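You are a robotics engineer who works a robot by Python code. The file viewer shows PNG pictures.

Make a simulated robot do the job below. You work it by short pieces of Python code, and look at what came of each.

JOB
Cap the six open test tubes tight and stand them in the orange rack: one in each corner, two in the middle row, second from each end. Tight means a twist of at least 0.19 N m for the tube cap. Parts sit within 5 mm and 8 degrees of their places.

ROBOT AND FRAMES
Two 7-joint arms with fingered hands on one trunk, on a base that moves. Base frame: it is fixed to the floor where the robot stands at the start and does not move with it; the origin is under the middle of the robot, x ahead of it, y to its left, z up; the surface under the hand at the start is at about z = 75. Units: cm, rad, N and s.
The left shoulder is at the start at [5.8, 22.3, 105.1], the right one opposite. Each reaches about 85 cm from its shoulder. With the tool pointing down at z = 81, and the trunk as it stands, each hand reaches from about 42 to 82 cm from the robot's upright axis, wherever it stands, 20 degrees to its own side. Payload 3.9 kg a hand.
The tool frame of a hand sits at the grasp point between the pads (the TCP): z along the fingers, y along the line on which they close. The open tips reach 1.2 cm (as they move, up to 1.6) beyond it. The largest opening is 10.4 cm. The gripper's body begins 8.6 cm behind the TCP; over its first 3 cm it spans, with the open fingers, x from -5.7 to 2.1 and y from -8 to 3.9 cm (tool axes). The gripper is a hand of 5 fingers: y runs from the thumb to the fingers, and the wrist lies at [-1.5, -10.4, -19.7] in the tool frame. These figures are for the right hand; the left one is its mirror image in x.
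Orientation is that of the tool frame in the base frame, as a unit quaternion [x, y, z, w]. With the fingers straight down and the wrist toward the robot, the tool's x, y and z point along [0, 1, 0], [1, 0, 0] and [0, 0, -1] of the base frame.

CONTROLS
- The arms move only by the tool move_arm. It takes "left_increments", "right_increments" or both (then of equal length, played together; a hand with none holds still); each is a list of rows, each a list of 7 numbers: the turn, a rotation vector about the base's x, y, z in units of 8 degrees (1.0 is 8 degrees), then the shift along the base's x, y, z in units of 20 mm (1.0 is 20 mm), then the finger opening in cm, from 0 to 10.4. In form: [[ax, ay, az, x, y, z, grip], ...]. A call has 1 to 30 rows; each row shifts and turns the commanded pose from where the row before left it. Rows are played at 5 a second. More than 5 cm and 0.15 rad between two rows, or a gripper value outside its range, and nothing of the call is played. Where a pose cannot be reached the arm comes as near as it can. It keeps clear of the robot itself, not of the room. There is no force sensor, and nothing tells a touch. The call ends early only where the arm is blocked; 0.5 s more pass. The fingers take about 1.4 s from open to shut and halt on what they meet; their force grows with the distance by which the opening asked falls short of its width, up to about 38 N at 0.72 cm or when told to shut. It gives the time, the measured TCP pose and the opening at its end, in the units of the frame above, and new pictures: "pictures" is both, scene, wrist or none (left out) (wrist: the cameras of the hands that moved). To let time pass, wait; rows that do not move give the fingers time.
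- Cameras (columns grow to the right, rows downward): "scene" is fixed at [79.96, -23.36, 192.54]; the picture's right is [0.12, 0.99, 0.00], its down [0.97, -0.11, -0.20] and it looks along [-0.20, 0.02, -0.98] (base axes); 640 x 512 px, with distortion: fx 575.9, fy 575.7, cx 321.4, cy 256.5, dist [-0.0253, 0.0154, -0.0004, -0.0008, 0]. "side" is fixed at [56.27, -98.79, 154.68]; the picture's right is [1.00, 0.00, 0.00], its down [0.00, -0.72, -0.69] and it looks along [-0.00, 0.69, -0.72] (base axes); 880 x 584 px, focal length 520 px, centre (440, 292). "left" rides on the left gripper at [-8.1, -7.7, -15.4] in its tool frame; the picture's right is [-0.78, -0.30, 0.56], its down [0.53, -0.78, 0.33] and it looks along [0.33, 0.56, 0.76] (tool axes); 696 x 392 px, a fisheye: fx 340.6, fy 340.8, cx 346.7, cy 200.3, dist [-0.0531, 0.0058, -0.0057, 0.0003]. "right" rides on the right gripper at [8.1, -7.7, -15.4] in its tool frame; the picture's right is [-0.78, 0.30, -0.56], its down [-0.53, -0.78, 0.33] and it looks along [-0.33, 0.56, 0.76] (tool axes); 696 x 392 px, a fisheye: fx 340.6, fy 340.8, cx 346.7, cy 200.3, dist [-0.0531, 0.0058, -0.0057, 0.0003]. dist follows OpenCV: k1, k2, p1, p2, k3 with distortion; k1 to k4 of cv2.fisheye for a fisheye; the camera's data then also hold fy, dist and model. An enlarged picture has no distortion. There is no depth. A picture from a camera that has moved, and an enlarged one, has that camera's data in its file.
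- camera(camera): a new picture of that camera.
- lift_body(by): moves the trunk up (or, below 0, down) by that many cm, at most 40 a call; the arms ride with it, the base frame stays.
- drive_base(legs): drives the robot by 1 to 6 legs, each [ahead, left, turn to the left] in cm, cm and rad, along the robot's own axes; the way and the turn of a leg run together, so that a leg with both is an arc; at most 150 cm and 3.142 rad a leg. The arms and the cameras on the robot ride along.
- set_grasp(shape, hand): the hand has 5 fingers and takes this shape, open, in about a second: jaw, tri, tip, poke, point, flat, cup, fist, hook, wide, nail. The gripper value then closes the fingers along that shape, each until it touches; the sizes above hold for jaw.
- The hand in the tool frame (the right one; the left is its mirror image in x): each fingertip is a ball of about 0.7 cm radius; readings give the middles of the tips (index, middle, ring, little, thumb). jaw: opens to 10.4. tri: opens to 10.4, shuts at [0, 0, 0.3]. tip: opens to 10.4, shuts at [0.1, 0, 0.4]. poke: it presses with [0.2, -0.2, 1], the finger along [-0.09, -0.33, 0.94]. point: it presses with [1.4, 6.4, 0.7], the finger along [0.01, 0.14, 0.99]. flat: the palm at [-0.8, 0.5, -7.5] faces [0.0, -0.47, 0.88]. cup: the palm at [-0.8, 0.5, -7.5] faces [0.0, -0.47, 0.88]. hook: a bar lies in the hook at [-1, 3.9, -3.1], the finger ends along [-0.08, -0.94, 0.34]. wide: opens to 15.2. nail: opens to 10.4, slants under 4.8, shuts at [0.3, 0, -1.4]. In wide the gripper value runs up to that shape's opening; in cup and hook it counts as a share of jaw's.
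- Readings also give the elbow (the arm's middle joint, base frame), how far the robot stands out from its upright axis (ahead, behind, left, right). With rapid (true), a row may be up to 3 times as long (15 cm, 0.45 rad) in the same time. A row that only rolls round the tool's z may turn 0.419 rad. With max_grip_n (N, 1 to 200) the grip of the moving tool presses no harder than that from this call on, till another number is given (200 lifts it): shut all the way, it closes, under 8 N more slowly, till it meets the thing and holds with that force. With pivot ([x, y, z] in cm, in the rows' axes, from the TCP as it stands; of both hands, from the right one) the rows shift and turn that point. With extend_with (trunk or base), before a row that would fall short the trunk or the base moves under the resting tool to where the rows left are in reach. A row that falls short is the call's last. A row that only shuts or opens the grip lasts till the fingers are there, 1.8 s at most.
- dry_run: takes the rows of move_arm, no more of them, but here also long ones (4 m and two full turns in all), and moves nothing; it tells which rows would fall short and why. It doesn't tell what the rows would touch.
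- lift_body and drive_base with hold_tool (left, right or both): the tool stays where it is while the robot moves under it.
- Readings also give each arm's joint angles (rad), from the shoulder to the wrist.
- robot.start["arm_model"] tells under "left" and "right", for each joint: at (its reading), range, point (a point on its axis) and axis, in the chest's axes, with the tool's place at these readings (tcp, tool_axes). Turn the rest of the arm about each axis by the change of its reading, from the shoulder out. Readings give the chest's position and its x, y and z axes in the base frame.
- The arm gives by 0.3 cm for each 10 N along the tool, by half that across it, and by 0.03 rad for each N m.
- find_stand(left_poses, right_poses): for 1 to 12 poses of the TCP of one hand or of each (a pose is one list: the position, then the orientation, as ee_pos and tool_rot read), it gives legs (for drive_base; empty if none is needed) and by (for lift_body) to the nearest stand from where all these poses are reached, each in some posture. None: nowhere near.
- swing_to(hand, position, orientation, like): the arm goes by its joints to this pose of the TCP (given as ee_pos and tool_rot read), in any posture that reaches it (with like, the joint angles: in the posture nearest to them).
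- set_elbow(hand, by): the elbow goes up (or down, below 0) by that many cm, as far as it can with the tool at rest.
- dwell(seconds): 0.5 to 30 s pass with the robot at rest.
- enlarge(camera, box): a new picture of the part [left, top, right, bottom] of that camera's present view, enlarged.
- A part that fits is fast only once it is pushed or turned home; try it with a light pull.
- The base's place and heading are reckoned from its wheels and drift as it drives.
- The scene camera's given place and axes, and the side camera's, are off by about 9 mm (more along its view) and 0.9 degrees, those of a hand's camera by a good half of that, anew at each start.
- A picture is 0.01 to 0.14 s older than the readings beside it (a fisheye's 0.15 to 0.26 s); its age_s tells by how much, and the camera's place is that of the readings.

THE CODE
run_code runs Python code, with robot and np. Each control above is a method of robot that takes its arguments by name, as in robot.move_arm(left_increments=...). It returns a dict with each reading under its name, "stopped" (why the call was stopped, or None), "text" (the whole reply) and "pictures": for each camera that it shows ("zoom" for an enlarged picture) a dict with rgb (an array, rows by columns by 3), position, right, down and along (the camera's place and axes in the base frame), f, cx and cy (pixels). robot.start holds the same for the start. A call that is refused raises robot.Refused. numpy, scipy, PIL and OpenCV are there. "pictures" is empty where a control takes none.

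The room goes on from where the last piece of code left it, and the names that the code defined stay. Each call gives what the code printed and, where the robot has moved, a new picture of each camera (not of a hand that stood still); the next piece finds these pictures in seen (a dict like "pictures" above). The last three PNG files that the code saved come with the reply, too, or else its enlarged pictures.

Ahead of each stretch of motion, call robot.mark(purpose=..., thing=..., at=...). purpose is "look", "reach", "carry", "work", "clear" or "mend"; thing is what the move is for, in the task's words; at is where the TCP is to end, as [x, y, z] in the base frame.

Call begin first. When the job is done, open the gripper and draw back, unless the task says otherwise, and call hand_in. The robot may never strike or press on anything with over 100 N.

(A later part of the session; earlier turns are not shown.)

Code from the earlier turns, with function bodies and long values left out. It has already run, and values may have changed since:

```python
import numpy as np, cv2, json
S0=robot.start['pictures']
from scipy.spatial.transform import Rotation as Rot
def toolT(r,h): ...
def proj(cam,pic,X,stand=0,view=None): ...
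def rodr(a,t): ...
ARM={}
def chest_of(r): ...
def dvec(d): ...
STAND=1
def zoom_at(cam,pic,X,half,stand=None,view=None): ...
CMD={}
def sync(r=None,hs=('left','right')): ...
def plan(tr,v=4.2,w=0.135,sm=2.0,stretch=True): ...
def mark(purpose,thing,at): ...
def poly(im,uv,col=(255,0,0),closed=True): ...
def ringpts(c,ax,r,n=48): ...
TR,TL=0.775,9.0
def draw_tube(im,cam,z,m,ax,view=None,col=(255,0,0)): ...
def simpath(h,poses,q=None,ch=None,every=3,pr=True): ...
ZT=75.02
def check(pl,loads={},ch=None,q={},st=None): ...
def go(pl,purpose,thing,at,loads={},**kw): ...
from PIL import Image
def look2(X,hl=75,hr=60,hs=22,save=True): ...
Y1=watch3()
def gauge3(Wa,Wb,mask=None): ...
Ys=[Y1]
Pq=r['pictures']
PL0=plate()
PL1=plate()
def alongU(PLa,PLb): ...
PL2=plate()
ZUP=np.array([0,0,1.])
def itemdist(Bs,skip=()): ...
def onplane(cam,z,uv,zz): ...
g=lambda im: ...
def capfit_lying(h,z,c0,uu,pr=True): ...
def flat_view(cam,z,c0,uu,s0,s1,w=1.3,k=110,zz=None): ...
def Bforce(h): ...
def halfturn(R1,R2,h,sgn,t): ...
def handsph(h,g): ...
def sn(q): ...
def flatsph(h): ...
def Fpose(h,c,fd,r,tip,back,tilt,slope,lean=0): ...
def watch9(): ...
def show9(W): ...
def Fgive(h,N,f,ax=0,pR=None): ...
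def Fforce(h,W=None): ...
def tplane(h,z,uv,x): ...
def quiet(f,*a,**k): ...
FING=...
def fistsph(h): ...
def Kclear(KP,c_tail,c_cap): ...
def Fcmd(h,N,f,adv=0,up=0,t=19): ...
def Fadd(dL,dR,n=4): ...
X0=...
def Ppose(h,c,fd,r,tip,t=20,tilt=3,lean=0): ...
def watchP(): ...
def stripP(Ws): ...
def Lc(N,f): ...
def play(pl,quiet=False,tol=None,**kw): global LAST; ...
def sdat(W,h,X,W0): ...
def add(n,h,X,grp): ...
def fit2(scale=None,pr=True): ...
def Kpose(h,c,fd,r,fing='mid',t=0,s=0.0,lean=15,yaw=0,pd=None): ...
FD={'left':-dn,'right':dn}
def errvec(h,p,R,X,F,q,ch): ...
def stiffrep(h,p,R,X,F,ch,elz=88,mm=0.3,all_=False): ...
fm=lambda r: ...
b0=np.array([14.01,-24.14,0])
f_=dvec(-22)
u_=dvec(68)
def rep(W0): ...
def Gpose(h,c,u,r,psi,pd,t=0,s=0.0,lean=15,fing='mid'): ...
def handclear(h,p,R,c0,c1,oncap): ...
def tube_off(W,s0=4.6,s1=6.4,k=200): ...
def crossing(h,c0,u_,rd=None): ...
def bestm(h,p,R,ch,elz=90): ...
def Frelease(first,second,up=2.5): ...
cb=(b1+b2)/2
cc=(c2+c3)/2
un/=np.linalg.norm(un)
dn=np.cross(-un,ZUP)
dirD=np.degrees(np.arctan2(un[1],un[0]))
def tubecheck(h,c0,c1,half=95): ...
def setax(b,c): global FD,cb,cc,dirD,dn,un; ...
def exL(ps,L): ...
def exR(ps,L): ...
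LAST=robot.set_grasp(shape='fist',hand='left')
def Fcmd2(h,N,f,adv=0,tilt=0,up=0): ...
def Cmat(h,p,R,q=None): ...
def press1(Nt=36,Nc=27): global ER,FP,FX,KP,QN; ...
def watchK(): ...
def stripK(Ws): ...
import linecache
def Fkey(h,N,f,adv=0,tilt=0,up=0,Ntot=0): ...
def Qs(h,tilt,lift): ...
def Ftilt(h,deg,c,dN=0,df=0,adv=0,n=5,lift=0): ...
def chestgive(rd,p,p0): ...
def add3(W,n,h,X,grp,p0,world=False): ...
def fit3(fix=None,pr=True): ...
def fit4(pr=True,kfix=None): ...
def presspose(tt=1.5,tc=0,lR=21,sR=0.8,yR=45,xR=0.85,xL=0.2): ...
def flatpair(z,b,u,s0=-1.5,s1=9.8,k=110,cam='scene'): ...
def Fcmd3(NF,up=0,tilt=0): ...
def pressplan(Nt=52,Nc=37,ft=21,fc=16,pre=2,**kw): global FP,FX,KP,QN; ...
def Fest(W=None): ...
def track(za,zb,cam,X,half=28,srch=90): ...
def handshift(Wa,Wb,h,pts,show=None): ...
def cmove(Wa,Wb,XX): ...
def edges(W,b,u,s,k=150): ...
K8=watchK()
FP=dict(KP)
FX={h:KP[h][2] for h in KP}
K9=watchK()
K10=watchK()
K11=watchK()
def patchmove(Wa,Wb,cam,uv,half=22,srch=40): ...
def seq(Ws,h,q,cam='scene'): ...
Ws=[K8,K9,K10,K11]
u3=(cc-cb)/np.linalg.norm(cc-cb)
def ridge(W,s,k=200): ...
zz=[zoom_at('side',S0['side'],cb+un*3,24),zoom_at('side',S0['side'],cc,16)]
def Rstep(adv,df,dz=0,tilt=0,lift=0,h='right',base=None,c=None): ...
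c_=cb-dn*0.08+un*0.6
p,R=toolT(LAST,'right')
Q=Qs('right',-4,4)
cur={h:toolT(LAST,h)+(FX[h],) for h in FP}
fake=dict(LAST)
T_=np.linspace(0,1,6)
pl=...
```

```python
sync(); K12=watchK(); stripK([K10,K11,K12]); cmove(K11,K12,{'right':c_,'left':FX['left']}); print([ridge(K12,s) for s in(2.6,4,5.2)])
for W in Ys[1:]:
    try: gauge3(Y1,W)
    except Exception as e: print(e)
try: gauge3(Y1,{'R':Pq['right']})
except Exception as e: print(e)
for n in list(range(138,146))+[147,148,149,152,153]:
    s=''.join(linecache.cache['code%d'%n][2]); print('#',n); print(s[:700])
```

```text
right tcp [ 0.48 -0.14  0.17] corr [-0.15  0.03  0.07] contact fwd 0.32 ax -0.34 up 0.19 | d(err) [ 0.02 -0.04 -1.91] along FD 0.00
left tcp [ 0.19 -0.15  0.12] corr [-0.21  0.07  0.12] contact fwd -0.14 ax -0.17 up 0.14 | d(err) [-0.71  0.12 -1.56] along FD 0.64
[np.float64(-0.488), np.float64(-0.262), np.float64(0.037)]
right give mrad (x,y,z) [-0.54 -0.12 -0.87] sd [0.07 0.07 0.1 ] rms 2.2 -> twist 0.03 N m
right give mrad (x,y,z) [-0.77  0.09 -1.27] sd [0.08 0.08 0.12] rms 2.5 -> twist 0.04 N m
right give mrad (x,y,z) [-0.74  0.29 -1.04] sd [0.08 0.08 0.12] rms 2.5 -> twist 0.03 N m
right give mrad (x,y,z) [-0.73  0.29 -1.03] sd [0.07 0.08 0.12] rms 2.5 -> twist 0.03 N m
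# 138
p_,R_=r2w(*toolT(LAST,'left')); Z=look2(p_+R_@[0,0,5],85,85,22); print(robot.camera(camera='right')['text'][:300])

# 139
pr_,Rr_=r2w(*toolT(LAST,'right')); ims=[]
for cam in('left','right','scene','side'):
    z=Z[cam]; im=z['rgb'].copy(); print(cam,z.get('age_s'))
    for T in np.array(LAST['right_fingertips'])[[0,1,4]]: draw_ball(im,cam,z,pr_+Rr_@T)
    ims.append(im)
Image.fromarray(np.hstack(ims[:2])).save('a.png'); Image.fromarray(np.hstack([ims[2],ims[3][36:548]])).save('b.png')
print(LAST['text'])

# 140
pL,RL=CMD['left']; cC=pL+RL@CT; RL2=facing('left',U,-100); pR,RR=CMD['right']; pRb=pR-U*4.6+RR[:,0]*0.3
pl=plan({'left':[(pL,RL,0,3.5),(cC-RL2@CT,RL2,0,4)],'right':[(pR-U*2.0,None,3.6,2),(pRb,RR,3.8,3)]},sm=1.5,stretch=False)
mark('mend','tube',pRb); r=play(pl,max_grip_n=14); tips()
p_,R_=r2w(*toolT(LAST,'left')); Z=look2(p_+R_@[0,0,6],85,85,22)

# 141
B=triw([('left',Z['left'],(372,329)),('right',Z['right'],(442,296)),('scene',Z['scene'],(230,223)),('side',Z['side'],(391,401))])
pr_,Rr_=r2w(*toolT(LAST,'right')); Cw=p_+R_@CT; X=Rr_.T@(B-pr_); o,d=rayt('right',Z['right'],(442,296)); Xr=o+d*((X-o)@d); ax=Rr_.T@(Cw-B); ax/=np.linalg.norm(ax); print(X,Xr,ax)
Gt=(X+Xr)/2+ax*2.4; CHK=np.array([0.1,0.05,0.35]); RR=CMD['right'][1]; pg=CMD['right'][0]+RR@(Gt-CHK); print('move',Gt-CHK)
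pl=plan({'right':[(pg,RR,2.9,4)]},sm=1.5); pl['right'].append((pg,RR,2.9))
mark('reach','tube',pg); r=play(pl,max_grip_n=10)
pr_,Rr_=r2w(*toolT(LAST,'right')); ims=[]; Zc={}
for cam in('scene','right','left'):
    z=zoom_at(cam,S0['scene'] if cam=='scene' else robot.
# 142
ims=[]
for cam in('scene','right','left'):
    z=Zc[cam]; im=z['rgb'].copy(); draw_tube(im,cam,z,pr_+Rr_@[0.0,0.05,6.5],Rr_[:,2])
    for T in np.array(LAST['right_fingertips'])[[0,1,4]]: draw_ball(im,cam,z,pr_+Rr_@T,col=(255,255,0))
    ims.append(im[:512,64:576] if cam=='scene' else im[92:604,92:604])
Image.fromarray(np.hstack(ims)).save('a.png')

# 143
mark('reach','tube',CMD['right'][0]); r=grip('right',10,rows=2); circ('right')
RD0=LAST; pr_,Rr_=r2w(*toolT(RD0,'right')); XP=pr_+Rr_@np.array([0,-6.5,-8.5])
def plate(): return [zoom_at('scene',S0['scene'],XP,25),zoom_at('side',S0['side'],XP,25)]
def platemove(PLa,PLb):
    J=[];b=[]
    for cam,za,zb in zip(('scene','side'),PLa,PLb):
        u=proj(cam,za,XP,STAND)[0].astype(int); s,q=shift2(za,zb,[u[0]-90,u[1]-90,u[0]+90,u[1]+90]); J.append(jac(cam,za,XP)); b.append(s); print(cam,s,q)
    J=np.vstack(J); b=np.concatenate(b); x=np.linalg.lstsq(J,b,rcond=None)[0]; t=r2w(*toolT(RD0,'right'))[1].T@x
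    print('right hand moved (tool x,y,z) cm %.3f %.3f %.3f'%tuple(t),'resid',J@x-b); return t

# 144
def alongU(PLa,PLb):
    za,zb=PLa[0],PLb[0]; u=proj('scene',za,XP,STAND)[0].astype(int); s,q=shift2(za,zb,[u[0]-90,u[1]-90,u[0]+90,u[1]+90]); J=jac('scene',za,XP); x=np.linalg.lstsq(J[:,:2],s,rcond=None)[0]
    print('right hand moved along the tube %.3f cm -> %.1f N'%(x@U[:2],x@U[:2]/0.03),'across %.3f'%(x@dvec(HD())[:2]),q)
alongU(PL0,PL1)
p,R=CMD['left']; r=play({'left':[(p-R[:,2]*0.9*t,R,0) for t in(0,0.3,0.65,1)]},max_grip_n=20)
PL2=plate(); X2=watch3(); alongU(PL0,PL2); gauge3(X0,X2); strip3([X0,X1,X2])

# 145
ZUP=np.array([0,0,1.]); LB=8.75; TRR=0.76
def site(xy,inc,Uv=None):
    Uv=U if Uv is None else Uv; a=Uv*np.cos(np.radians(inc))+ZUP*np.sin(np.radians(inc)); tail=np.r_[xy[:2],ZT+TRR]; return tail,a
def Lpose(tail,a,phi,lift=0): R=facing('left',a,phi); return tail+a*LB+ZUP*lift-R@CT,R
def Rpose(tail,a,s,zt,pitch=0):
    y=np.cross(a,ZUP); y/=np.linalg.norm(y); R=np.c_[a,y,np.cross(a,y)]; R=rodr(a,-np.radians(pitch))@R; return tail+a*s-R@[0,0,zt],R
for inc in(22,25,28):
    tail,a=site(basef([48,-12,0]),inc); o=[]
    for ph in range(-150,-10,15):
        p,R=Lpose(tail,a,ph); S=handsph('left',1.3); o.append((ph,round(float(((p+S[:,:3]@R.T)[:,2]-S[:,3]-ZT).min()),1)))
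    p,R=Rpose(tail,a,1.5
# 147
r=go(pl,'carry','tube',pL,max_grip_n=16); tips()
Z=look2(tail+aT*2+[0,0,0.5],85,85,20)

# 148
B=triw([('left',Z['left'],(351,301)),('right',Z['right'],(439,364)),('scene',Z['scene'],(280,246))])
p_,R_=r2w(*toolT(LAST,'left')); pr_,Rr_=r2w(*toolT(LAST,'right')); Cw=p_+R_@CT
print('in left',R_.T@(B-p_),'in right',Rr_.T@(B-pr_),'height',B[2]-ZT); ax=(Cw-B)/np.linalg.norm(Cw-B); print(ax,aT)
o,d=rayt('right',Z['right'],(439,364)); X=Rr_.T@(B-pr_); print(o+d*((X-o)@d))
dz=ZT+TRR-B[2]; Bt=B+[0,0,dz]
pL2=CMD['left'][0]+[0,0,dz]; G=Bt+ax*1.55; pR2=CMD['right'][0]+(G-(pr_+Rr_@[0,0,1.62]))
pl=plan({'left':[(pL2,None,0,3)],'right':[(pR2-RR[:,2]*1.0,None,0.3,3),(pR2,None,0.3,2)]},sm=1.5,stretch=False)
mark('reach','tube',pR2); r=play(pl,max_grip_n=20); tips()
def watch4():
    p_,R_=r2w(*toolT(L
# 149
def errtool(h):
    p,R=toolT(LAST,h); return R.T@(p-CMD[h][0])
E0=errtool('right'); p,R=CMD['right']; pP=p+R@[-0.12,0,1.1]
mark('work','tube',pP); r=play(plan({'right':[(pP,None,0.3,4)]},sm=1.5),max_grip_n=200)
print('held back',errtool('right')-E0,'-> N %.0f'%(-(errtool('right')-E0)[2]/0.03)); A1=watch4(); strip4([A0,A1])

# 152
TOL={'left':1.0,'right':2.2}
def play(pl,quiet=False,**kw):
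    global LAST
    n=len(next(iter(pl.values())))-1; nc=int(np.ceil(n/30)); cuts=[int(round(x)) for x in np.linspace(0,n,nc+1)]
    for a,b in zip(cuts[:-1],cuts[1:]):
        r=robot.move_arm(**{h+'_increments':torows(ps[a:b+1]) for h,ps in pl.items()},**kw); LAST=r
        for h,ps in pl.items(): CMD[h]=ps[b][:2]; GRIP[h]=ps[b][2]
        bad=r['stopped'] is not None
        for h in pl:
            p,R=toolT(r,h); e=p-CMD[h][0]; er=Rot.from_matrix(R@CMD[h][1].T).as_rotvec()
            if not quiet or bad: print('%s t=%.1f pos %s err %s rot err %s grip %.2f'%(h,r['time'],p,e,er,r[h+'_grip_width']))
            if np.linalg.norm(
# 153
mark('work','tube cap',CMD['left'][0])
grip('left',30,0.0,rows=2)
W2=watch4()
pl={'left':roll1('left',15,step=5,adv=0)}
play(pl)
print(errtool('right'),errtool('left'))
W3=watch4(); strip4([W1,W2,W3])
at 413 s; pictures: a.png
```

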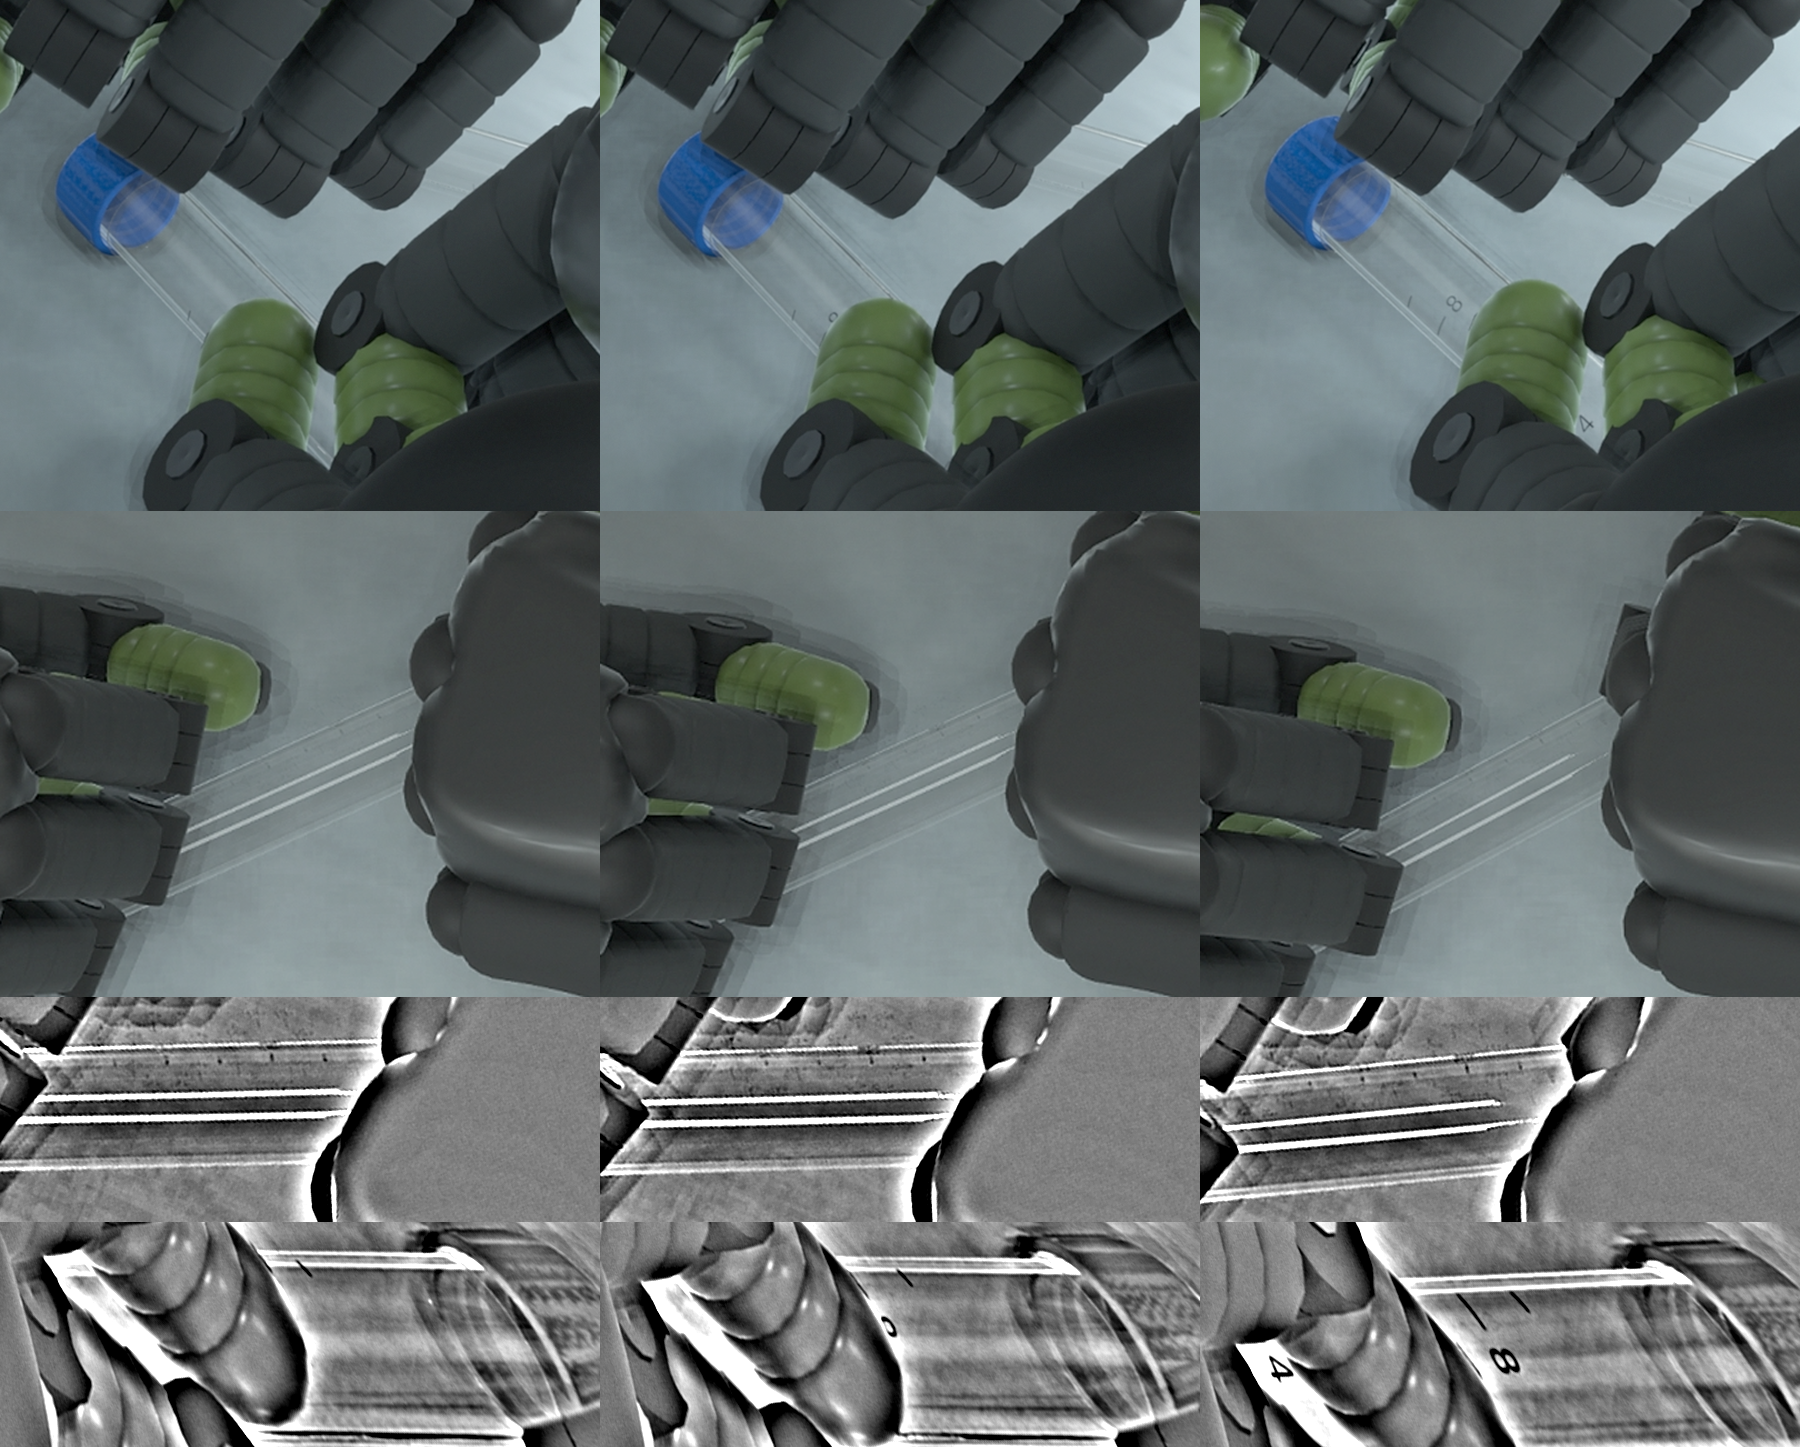

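```python
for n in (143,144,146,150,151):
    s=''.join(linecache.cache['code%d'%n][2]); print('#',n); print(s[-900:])
try:
    alongU(PL0,PL1); alongU(PL0,PL2); print(X0['rd']['right_grip_width'] if 'rd' in X0 else X0.keys())
except Exception as e: print('err',e)
```

```text
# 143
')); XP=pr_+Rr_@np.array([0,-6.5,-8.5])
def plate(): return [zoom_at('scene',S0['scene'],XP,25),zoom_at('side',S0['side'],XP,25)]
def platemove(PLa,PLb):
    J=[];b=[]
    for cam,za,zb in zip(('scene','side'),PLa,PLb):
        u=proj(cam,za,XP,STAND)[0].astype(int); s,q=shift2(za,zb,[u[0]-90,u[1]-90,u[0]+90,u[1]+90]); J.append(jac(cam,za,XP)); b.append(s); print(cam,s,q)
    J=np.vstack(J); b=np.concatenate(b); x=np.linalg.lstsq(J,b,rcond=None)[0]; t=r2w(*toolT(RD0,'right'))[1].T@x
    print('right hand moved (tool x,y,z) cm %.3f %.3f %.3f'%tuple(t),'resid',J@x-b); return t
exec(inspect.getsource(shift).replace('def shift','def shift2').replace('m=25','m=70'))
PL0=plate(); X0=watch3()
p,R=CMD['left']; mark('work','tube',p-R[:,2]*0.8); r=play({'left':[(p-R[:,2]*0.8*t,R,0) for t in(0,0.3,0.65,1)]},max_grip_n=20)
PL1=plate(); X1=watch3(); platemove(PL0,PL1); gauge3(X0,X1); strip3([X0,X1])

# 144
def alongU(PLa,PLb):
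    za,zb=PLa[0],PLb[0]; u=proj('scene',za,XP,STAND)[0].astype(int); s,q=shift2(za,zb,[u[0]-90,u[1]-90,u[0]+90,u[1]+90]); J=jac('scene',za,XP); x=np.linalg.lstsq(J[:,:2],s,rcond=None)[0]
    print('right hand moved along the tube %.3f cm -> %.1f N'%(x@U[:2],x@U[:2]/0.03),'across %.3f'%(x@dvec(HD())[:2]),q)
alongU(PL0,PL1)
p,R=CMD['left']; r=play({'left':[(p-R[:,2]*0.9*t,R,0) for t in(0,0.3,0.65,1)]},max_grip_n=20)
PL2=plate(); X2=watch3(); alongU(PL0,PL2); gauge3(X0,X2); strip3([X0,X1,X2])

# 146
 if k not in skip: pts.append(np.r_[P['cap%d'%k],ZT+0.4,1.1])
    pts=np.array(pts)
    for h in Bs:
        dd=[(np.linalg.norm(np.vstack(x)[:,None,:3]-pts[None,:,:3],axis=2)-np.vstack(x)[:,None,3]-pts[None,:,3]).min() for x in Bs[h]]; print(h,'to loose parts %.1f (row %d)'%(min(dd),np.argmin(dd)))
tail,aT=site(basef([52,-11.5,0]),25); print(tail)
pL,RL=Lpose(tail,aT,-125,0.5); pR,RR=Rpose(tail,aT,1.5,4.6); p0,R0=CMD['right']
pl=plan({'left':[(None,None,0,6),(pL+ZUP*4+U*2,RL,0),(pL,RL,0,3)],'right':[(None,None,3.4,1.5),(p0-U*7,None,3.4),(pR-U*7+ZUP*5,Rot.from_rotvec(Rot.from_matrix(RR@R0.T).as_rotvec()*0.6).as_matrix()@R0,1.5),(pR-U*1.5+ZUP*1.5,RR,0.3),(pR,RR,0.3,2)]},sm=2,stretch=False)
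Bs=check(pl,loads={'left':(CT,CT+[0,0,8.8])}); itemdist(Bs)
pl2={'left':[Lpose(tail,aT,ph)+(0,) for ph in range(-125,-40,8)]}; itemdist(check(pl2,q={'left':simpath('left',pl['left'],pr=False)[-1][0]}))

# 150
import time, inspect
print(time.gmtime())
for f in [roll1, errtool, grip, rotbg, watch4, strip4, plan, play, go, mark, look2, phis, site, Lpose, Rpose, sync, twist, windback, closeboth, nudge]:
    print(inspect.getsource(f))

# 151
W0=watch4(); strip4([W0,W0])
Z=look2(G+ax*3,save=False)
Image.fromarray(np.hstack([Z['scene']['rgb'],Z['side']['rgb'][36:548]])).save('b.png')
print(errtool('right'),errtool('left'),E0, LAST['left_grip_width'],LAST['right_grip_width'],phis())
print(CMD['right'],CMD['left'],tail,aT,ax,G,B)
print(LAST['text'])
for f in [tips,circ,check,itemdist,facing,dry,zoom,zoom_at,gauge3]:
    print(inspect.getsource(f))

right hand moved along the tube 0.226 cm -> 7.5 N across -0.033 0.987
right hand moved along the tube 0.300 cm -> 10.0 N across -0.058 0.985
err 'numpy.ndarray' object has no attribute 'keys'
at 413 s; pictures: none, as the robot has not moved
```

```python
def Vpose(h,c,psi,pitch=2,s=0.2,rl=0.55,lean=None):
    """fist; the tail ball c lies in the groove between the middle links of the middle and ring fingers"""
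    sg=np.array([1 if h=='right' else -1,1,1]); ax=np.array([0,np.cos(np.radians(20)),np.sin(np.radians(20))])
    m,r_=[(np.array(FING[k][1])+FING[k][2])/2*sg for k in('mid','ring')]; d_=r_-m; d_-=ax*(d_@ax); w=np.linalg.norm(d_); n=np.cross(ax,d_/w); n*=np.sign(n[2])
    q=(m+r_)/2+ax*s+n*np.sqrt((0.775+rl)**2-w*w/4); A_=np.c_[ax,n,np.cross(ax,n)]; a=dvec(psi)*np.cos(np.radians(pitch))+ZUP*np.sin(np.radians(pitch)); nz=-(ZUP-a*(a@ZUP)); nz/=np.linalg.norm(nz)
    R=np.c_[a,nz,np.cross(a,nz)]@A_.T; return (c-R@q,R,c+ZUP*0.3),w,np.degrees(np.arcsin(w/2/(0.775+rl)))
ch=chest_of(LAST); print(Vpose('right',cb,108)[1:])
for ah,la_ in((38,-3),(33,-6),(33,-12)):
  for dd in(100,115,128):
    c0=np.r_[(b0+f_*ah+u_*la_)[:2],ZT+0.775]; u=dvec(dd-22); d_=np.cross(-u,ZUP); t_=c0-u*4.4; c1=c0+u*4.4+ZUP*0.2
    KR=Vpose('right',t_,dd-22)[0]; KL=Gpose('left',c1-u*0.2+ZUP*0.15,u,0.98,dd-22+137,d_,t=-8,s=0.5,lean=18); K1_=Gpose('right',t_+u*0.9+ZUP*0.2,u,0.775,dd-22-45,-d_,t=-9,s=0.8,lean=23); s=''
    for h,K_,F in(('right',KR,ZUP*46+d_*13.8),('right',K1_,ZUP*46+d_*13.8),('left',KL,ZUP*36-d_*11)):
        r=stiffrep(h,*K_,F,ch,mm=0.15); s+=' | '+('none' if r is None else '%.2f el %d mar %.2f'%(r[0][0],r[0][1],r[0][2]))
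    print(ah,la_,dd,s)
print(Kclear({'right':KR,'left':KL},t_,c1))
```

```text
(np.float64(1.7037930294191177), np.float64(40.011456171118894))
38 -3 100  | 2.04 el 110 mar 0.16 | 2.07 el 99 mar 0.59 | 1.96 el 107 mar 0.21
38 -3 115  | 2.00 el 108 mar 0.20 | 2.09 el 100 mar 0.77 | 1.93 el 108 mar 0.18
38 -3 128  | 1.97 el 107 mar 0.23 | 2.12 el 103 mar 0.67 | 1.88 el 108 mar 0.23
33 -6 100  | 1.97 el 105 mar 0.55 | 2.02 el 106 mar 0.26 | 1.87 el 108 mar 0.18
33 -6 115  | 1.92 el 110 mar 0.16 | 1.98 el 100 mar 0.62 | 1.82 el 108 mar 0.22
33 -6 128  | 1.90 el 109 mar 0.19 | 2.01 el 101 mar 0.78 | 1.77 el 105 mar 0.35
33 -12 100  | 1.93 el 109 mar 0.24 | 1.94 el 98 mar 0.51 | 1.88 el 107 mar 0.18
33 -12 115  | 1.89 el 110 mar 0.17 | 1.97 el 100 mar 0.68 | 1.84 el 107 mar 0.22
33 -12 128  | 1.87 el 109 mar 0.20 | 2.00 el 105 mar 0.66 | 1.79 el 104 mar 0.42

  right table -0.16(43) i 1.41/6.65 m -0.21/5.95 r -0.17/6.51 l 1.23/7.79 th 2.52/7.10
  left table 1.37(43) i 1.46/1.11 m 0.36/0.15 r 0.49/0.69 l 1.81/2.04 th 1.87/1.56
  gap 4.43 (23,13)
at 413 s; pictures: none, as the robot has not moved
```

```python
c,a,im=capfit_lying('right',K12['r'],cc,un)
bn=cb-dn*0.62; cn=c; u3=(cn-bn)/np.linalg.norm(cn-bn); zs=zoom_at('scene',S0['scene'],(bn+cn)/2,34)
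Image.fromarray(np.vstack([flatpair(zs,bn,u3),flatpair(K12['side'],bn,u3,cam='side')])).save('a.png'); print(bn,cn,np.linalg.norm(cn-bn))
def Vpose(h,c,psi,pitch=2,s=0.0,rl=0.95,extra=9):
    sg=np.array([1 if h=='right' else -1,1,1]); ax=np.array([0,np.cos(np.radians(20)),np.sin(np.radians(20))])
    m,r_=[(np.array(FING[k][1])+FING[k][2])/2*sg for k in('mid','ring')]; d_=r_-m; d_-=ax*(d_@ax); w=np.linalg.norm(d_); n=np.cross(ax,d_/w); n*=np.sign(n[2])
    q=(m+r_)/2+ax*s+n*np.sqrt((0.775+rl)**2-w*w/4); A_=np.c_[ax,n,np.cross(ax,n)]; a=dvec(psi)*np.cos(np.radians(pitch))+ZUP*np.sin(np.radians(pitch)); nz=-(ZUP-a*(a@ZUP)); nz/=np.linalg.norm(nz)
    R=rodr(a,np.radians(extra*sg[0]))@np.c_[a,nz,np.cross(a,nz)]@A_.T; return c-R@q,R,c+ZUP*0.0
def presspose(tc=-8,lL=19,xL=0.25,**kw):
    return {'right':Vpose('right',cb,dirD,**kw),'left':Gpose('left',cc-un*xL+ZUP*0.22,un,0.98,dirD+137,dn,t=tc,s=0.6,lean=lL)}
old=(cb,cc); setax(bn,cn)
for ex in(-9,0,9): KP=presspose(extra=ex); print(ex,KP['right'][1][:,2],Kclear(KP,cb,cc))
for lL in(10,15,19): KP=presspose(lL=lL); KP['left']=(KP['left'][0]+dn*0.3,)+KP['left'][1:]; print(lL,Kclear(KP,cb,cc).split('\n')[2])
```

```text
right cap [ 47.66 -37.01  75.99] dir 114.3 cost 9.5
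[ 50.84 -45.19  75.8 ] [ 47.66 -37.01  75.99] 8.77643206536489
tail [ 50.84 -45.19] cap [ 47.66 -37.01] len 8.77 dir 111.3
-9 [-0.21  0.32 -0.92] 
  right table -0.31(43) i 1.68/6.52 m 0.19/5.77 r 0.22/6.32 l 1.43/7.62 th 2.55/6.91
  left table 1.50(43) i 1.53/1.18 m 0.43/0.23 r 0.55/0.73 l 1.86/2.07 th 1.92/1.60
  gap 4.34 (23,13)
0 [-0.34  0.27 -0.9 ] 
  right table 0.33(43) i 1.68/6.52 m 0.19/5.77 r 0.22/6.32 l 1.43/7.62 th 2.55/6.92
  left table 1.50(43) i 1.53/1.18 m 0.43/0.23 r 0.55/0.73 l 1.86/2.07 th 1.92/1.60
  gap 4.25 (23,13)
9 [-0.47  0.21 -0.85] 
  right table 0.96(43) i 1.68/6.53 m 0.19/5.77 r 0.22/6.32 l 1.43/7.61 th 2.55/6.93
  left table 1.50(43) i 1.53/1.18 m 0.43/0.23 r 0.55/0.73 l 1.86/2.07 th 1.92/1.60
  gap 4.16 (23,13)
10   left table 0.98(43) i 1.43/1.08 m 0.38/0.18 r 0.65/0.77 l 1.91/2.10 th 1.78/1.50
15   left table 1.27(43) i 1.52/1.17 m 0.39/0.18 r 0.50/0.65 l 1.73/1.96 th 1.94/1.65
19   left table 1.50(43) i 1.59/1.24 m 0.39/0.18 r 0.38/0.56 l 1.59/1.84 th 2.06/1.77
at 413 s; pictures: a.png
```

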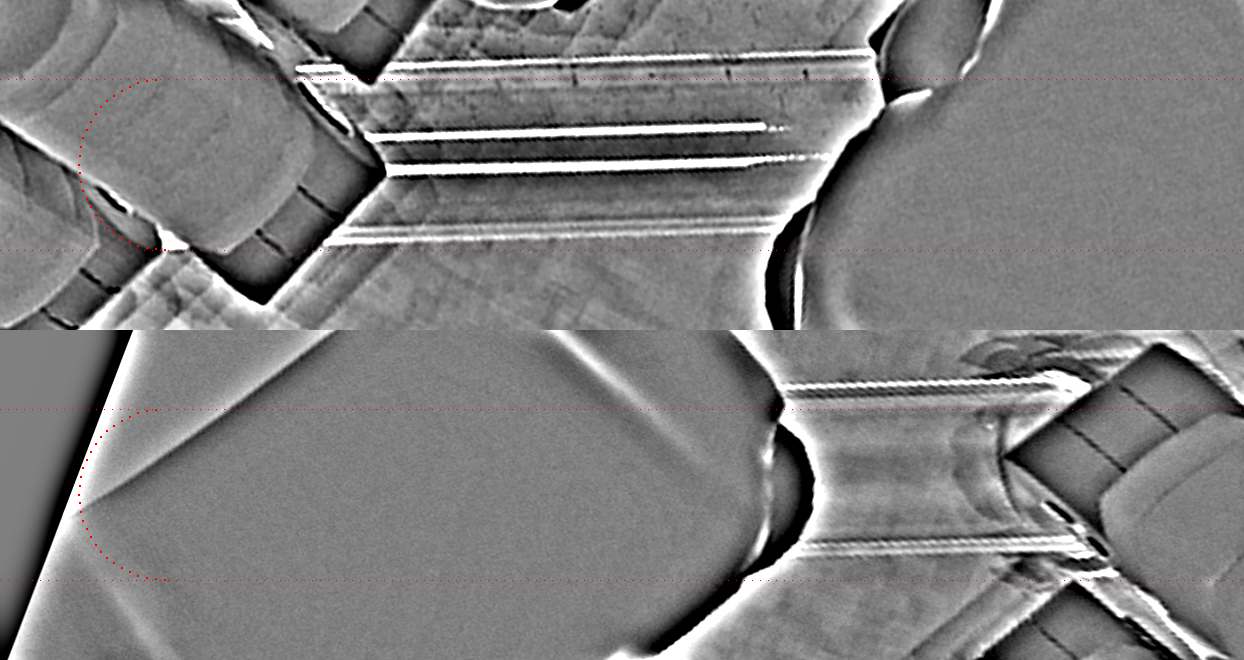

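```python
setax(bn+dn*0.03,cn+dn*0.15); sync()
for ex in(3,6,9):
    KP=presspose(extra=ex,lL=15); F=ZUP*46+dn*13.8; print(ex,[(round(x[0],2),int(x[1]),round(x[2],2)) for x in stiffrep('right',*KP['right'],F,ch,mm=0.1,all_=True)[::2]])
KP=presspose(extra=6,lL=15)
pl=plan({'left':[(CMD['left'][0]+ZUP*0.9,CMD['left'][1],0.0,2),(KP['left'][0]+ZUP*0.9,KP['left'][1],0.0,4)],'right':[(CMD['right'][0]+ZUP*1.3,CMD['right'][1],0.0,2),(KP['right'][0]+ZUP*1.5,KP['right'][1],0.0,8)]},sm=1.5,stretch=False)
q_={h:simpath(h,pl[h],pr=False)[-1] for h in pl}; print(q_)
for h,F in(('right',ZUP*46+dn*13.8),('left',ZUP*39-dn*12)): e=errvec(h,*KP[h],F,q_[h][0],chest_of(LAST)); print(h,'err %.2f'%np.linalg.norm(e[:3]),e[:3])
print([(round(x[0],2),int(x[1]),round(x[2],2)) for x in stiffrep('left',*KP['left'],F,ch,mm=0.1,all_=True)[::2]])
Bs=check(pl); itemdist(Bs)
```

```text
tail [ 50.81 -45.2 ] cap [ 47.52 -37.07] len 8.77 dir 112.1
3 [(np.float64(1.94), 106, np.float64(0.16)), (np.float64(1.96), 105, np.float64(0.33)), (np.float64(1.98), 103, np.float64(0.46)), (np.float64(1.98), 103, np.float64(0.44)), (np.float64(1.99), 102, np.float64(0.42)), (np.float64(1.99), 94, np.float64(0.13)), (np.float64(2.0), 101, np.float64(0.4)), (np.float64(2.0), 95, np.float64(0.17)), (np.float64(2.0), 100, np.float64(0.38)), (np.float64(2.01), 95, np.float64(0.2)), (np.float64(2.01), 99, np.float64(0.35)), (np.float64(2.01), 96, np.float64(0.24)), (np.float64(2.01), 98, np.float64(0.33)), (np.float64(2.01), 97, np.float64(0.27)), (np.float64(2.01), 98, np.float64(0.3))]
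6 [(np.float64(1.91), 105, np.float64(0.16)), (np.float64(1.93), 104, np.float64(0.33)), (np.float64(1.95), 103, np.float64(0.41)), (np.float64(1.95), 102, np.float64(0.4)), (np.float64(1.96), 94, np.float64(0.11)), (np.float64(1.96), 101, np.float64(0.38)), (np.float64(1.96), 95, np.float64(0.14)), (np.float64(1.96), 101, np.float64(0.36)), (np.float64(1.97), 95, np.float64(0.17)), (np.float64(1.97), 100, np.float64(0.34)), (np.float64(1.97), 96, np.float64(0.2)), (np.float64(1.97), 99, np.float64(0.31)), (np.float64(1.98), 98, np.float64(0.29)), (np.float64(1.98), 98, np.float64(0.29)), (np.float64(1.98), 98, np.float64(0.26))]
9 [(np.float64(1.88), 105, np.float64(0.16)), (np.float64(1.9), 104, np.float64(0.33)), (np.float64(1.91), 103, np.float64(0.36)), (np.float64(1.92), 102, np.float64(0.35)), (np.float64(1.92), 101, np.float64(0.33)), (np.float64(1.92), 95, np.float64(0.11)), (np.float64(1.93), 100, np.float64(0.31)), (np.float64(1.93), 96, np.float64(0.14)), (np.float64(1.93), 100, np.float64(0.29)), (np.float64(1.93), 96, np.float64(0.17)), (np.float64(1.94), 99, np.float64(0.27)), (np.float64(1.94), 97, np.float64(0.19)), (np.float64(1.94), 98, np.float64(0.25)), (np.float64(1.94), 98, np.float64(0.22))]
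{'left': (array([ 0.82,  0.7 , -1.29,  1.66,  2.09, -0.8 , -1.03]), array([49.95,  6.27, 94.84]), np.float64(2.4505742658710497e-06), np.float64(0.0), array([ 58.33, -21.85,  87.28])), 'right': (array([ 1.22,  0.26, -1.63,  0.83,  2.33, -1.68, -1.7 ]), array([ 32.84, -63.47, 100.49]), np.float64(2.7165413276492975e-05), np.float64(0.006119750000121105), array([ 60.37, -59.4 ,  88.5 ]))}
right err 1.99 [ 0.15 -0.04  1.98]
left err 2.22 [ 0.96 -0.29  1.98]
[(np.float64(2.04), 110, np.float64(0.13)), (np.float64(2.04), 108, np.float64(0.21)), (np.float64(2.04), 106, np.float64(0.4)), (np.float64(2.07), 103, np.float64(0.6)), (np.float64(2.09), 101, np.float64(0.18)), (np.float64(2.12), 100, np.float64(0.82)), (np.float64(2.15), 98, np.float64(0.87)), (np.float64(2.17), 97, np.float64(0.87)), (np.float64(2.2), 95, np.float64(0.87)), (np.float64(2.22), 94, np.float64(0.87)), (np.float64(2.24), 92, np.float64(0.85)), (np.float64(2.25), 91, np.float64(0.87)), (np.float64(2.26), 90, np.float64(0.87)), (np.float64(2.26), 88, np.float64(0.87))]
left: arm-table 7.7 hand-table 1.2 rack 8.4(row 8) joint margin 0.77(j5) maxdq 0.03 ikerr 0.000 end q [ 0.82  0.7  -1.29  1.66  2.09 -0.8  -1.03] elbow [50.  6. 95.]
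right: arm-table 5.9 hand-table 0.8 rack 41.9(row 0) joint margin 0.32(j6) maxdq 0.12 ikerr 0.000 end q [ 1.22  0.26 -1.63  0.83  2.33 -1.68 -1.7 ] elbow [ 33. -63. 100.]
left-right clearance [2.9 2.9 2.9 3.1 3.5 3.9 4.2 4.2 4.2 4.2 4.2 4.2 4.2]
left to loose parts 2.9 (row 8)
right to loose parts 9.4 (row 12)
at 413 s; pictures: none, as the robot has not moved
```

```python
PK=dict(extra=8,lL=15); KP=presspose(**PK)
pl=plan({'left':[(CMD['left'][0]+ZUP*1.0,CMD['left'][1],0.0,2),(KP['left'][0]+ZUP*1.0,KP['left'][1],0.0,4)],'right':[(CMD['right'][0]+ZUP*1.4,CMD['right'][1],0.0,2),(KP['right'][0]+ZUP*1.3,KP['right'][1],0.0,8)]},sm=1.5,stretch=False)
go(pl,'mend','test tube',KP['right'][0]+ZUP*1.3)
K13=watchK(); u3=(cc-cb)/np.linalg.norm(cc-cb); zs=zoom_at('scene',S0['scene'],(cb+cc)/2,34)
Image.fromarray(np.vstack([flatpair(zs,cb,u3),flatpair(K13['r'],cb,u3,cam='right'),flatpair(zoom_at('side',S0['side'],(cb+cc)/2,26),cb,u3,cam='side')])).save('a.png')
Z=look2(cb+un*2+ZUP,hl=90,hr=80,hs=16,save=False); Image.fromarray(np.hstack([g(Z['right']['rgb'])[92:604],g(Z['scene']['rgb']),g(Z['side']['rgb'])[36:548,120:760]])).save('b.png')
c,a,im=capfit_lying('right',K13['r'],cc,un); print(cc)
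```

```text
rows 12 | every row is in reach
left t=415.5 pos [ 45.63 -35.98  75.29] err [-0.14  0.12 -0.28] rot err [ 0.01  0.01 -0.01] grip 0.00
right t=415.5 pos [ 47.74 -45.85  75.2 ] err [-0.19  0.24 -0.21] rot err [-0.01  0.01 -0.  ] grip 9.63
right cap [ 47.57 -37.37  75.99] dir 111.6 cost 27.8
[ 47.52 -37.07  76.  ]
at 416 s; pictures: scene, right, left, side, a.png, b.png
```

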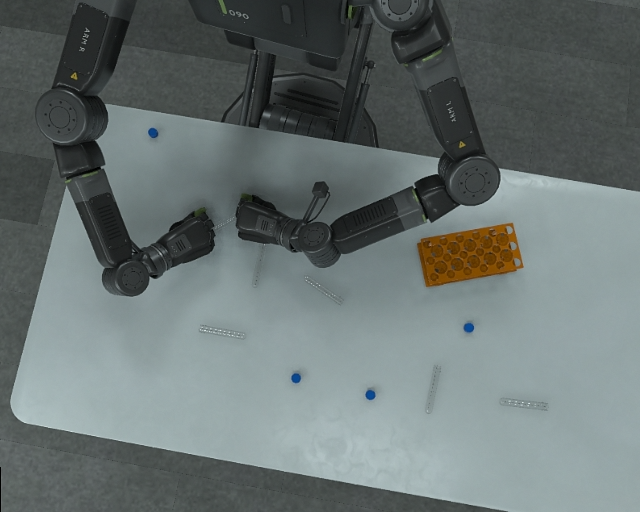

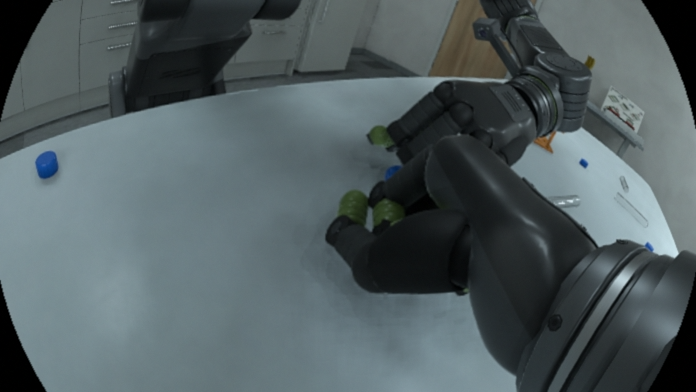

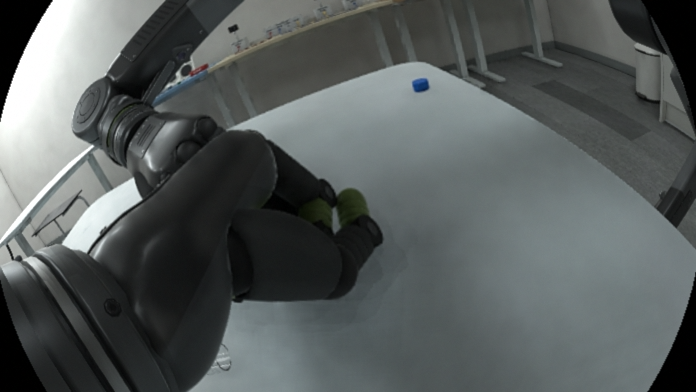

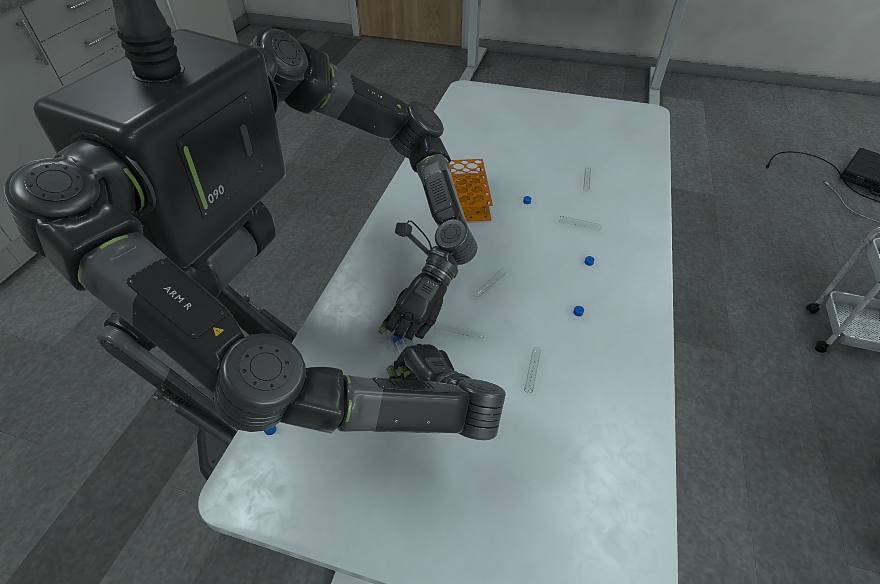

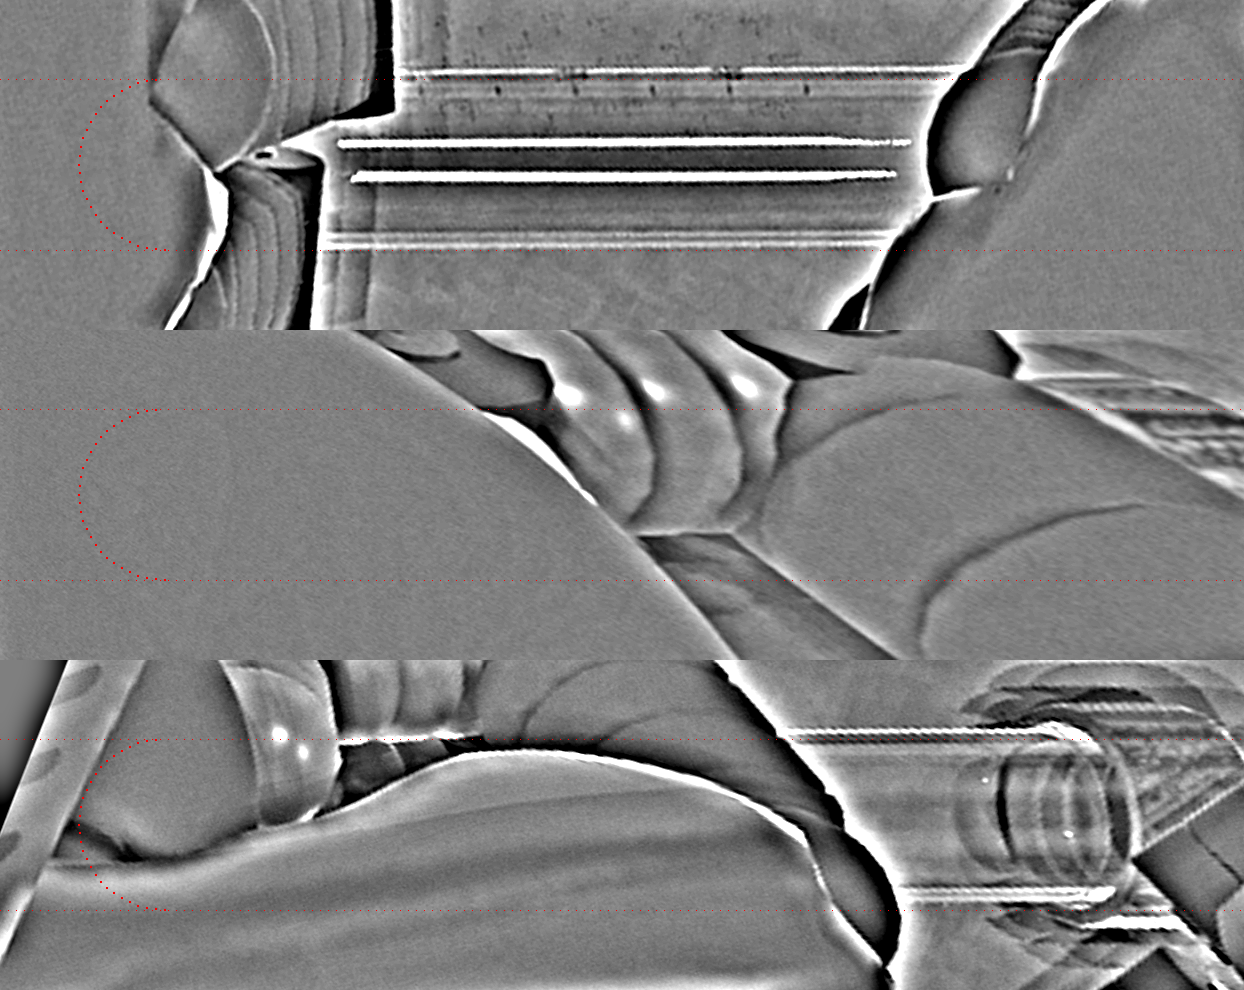

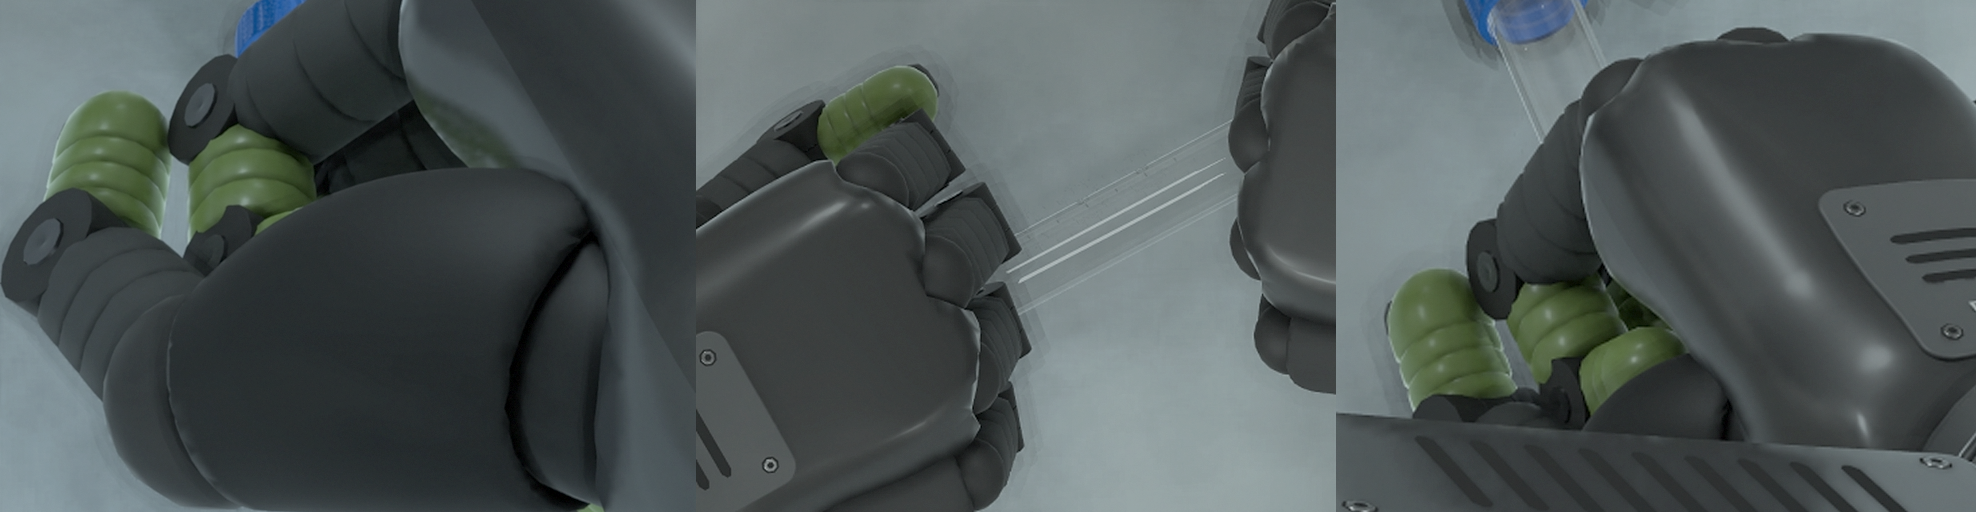

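```python
p,R=toolT(LAST,'right'); ims=[]
for cam,z in(('scene',zoom_at('scene',S0['scene'],p+R@[-1.5,2,-4],14)),('side',zoom_at('side',S0['side'],p+R@[0,1,-3.5],16))):
    im=g(z['rgb']).copy()
    for k in FING:
        pip=np.array(FING[k][1])
        for sx in(-0.72,0.72): poly(im,proj(cam,z,ringpts(p+R@(pip+[sx,0,0]),R[:,0],0.8),STAND),(255,255,0))
    draw_tube(im,cam,z,cb+dn*0.05+u3*TL-u3*0.775,u3); ims.append(im[:512])
Image.fromarray(np.hstack(ims)).resize((1900,int(512*1900/1520)),Image.BICUBIC).save('a.png')
```

```text
at 416 s; pictures: a.png
```

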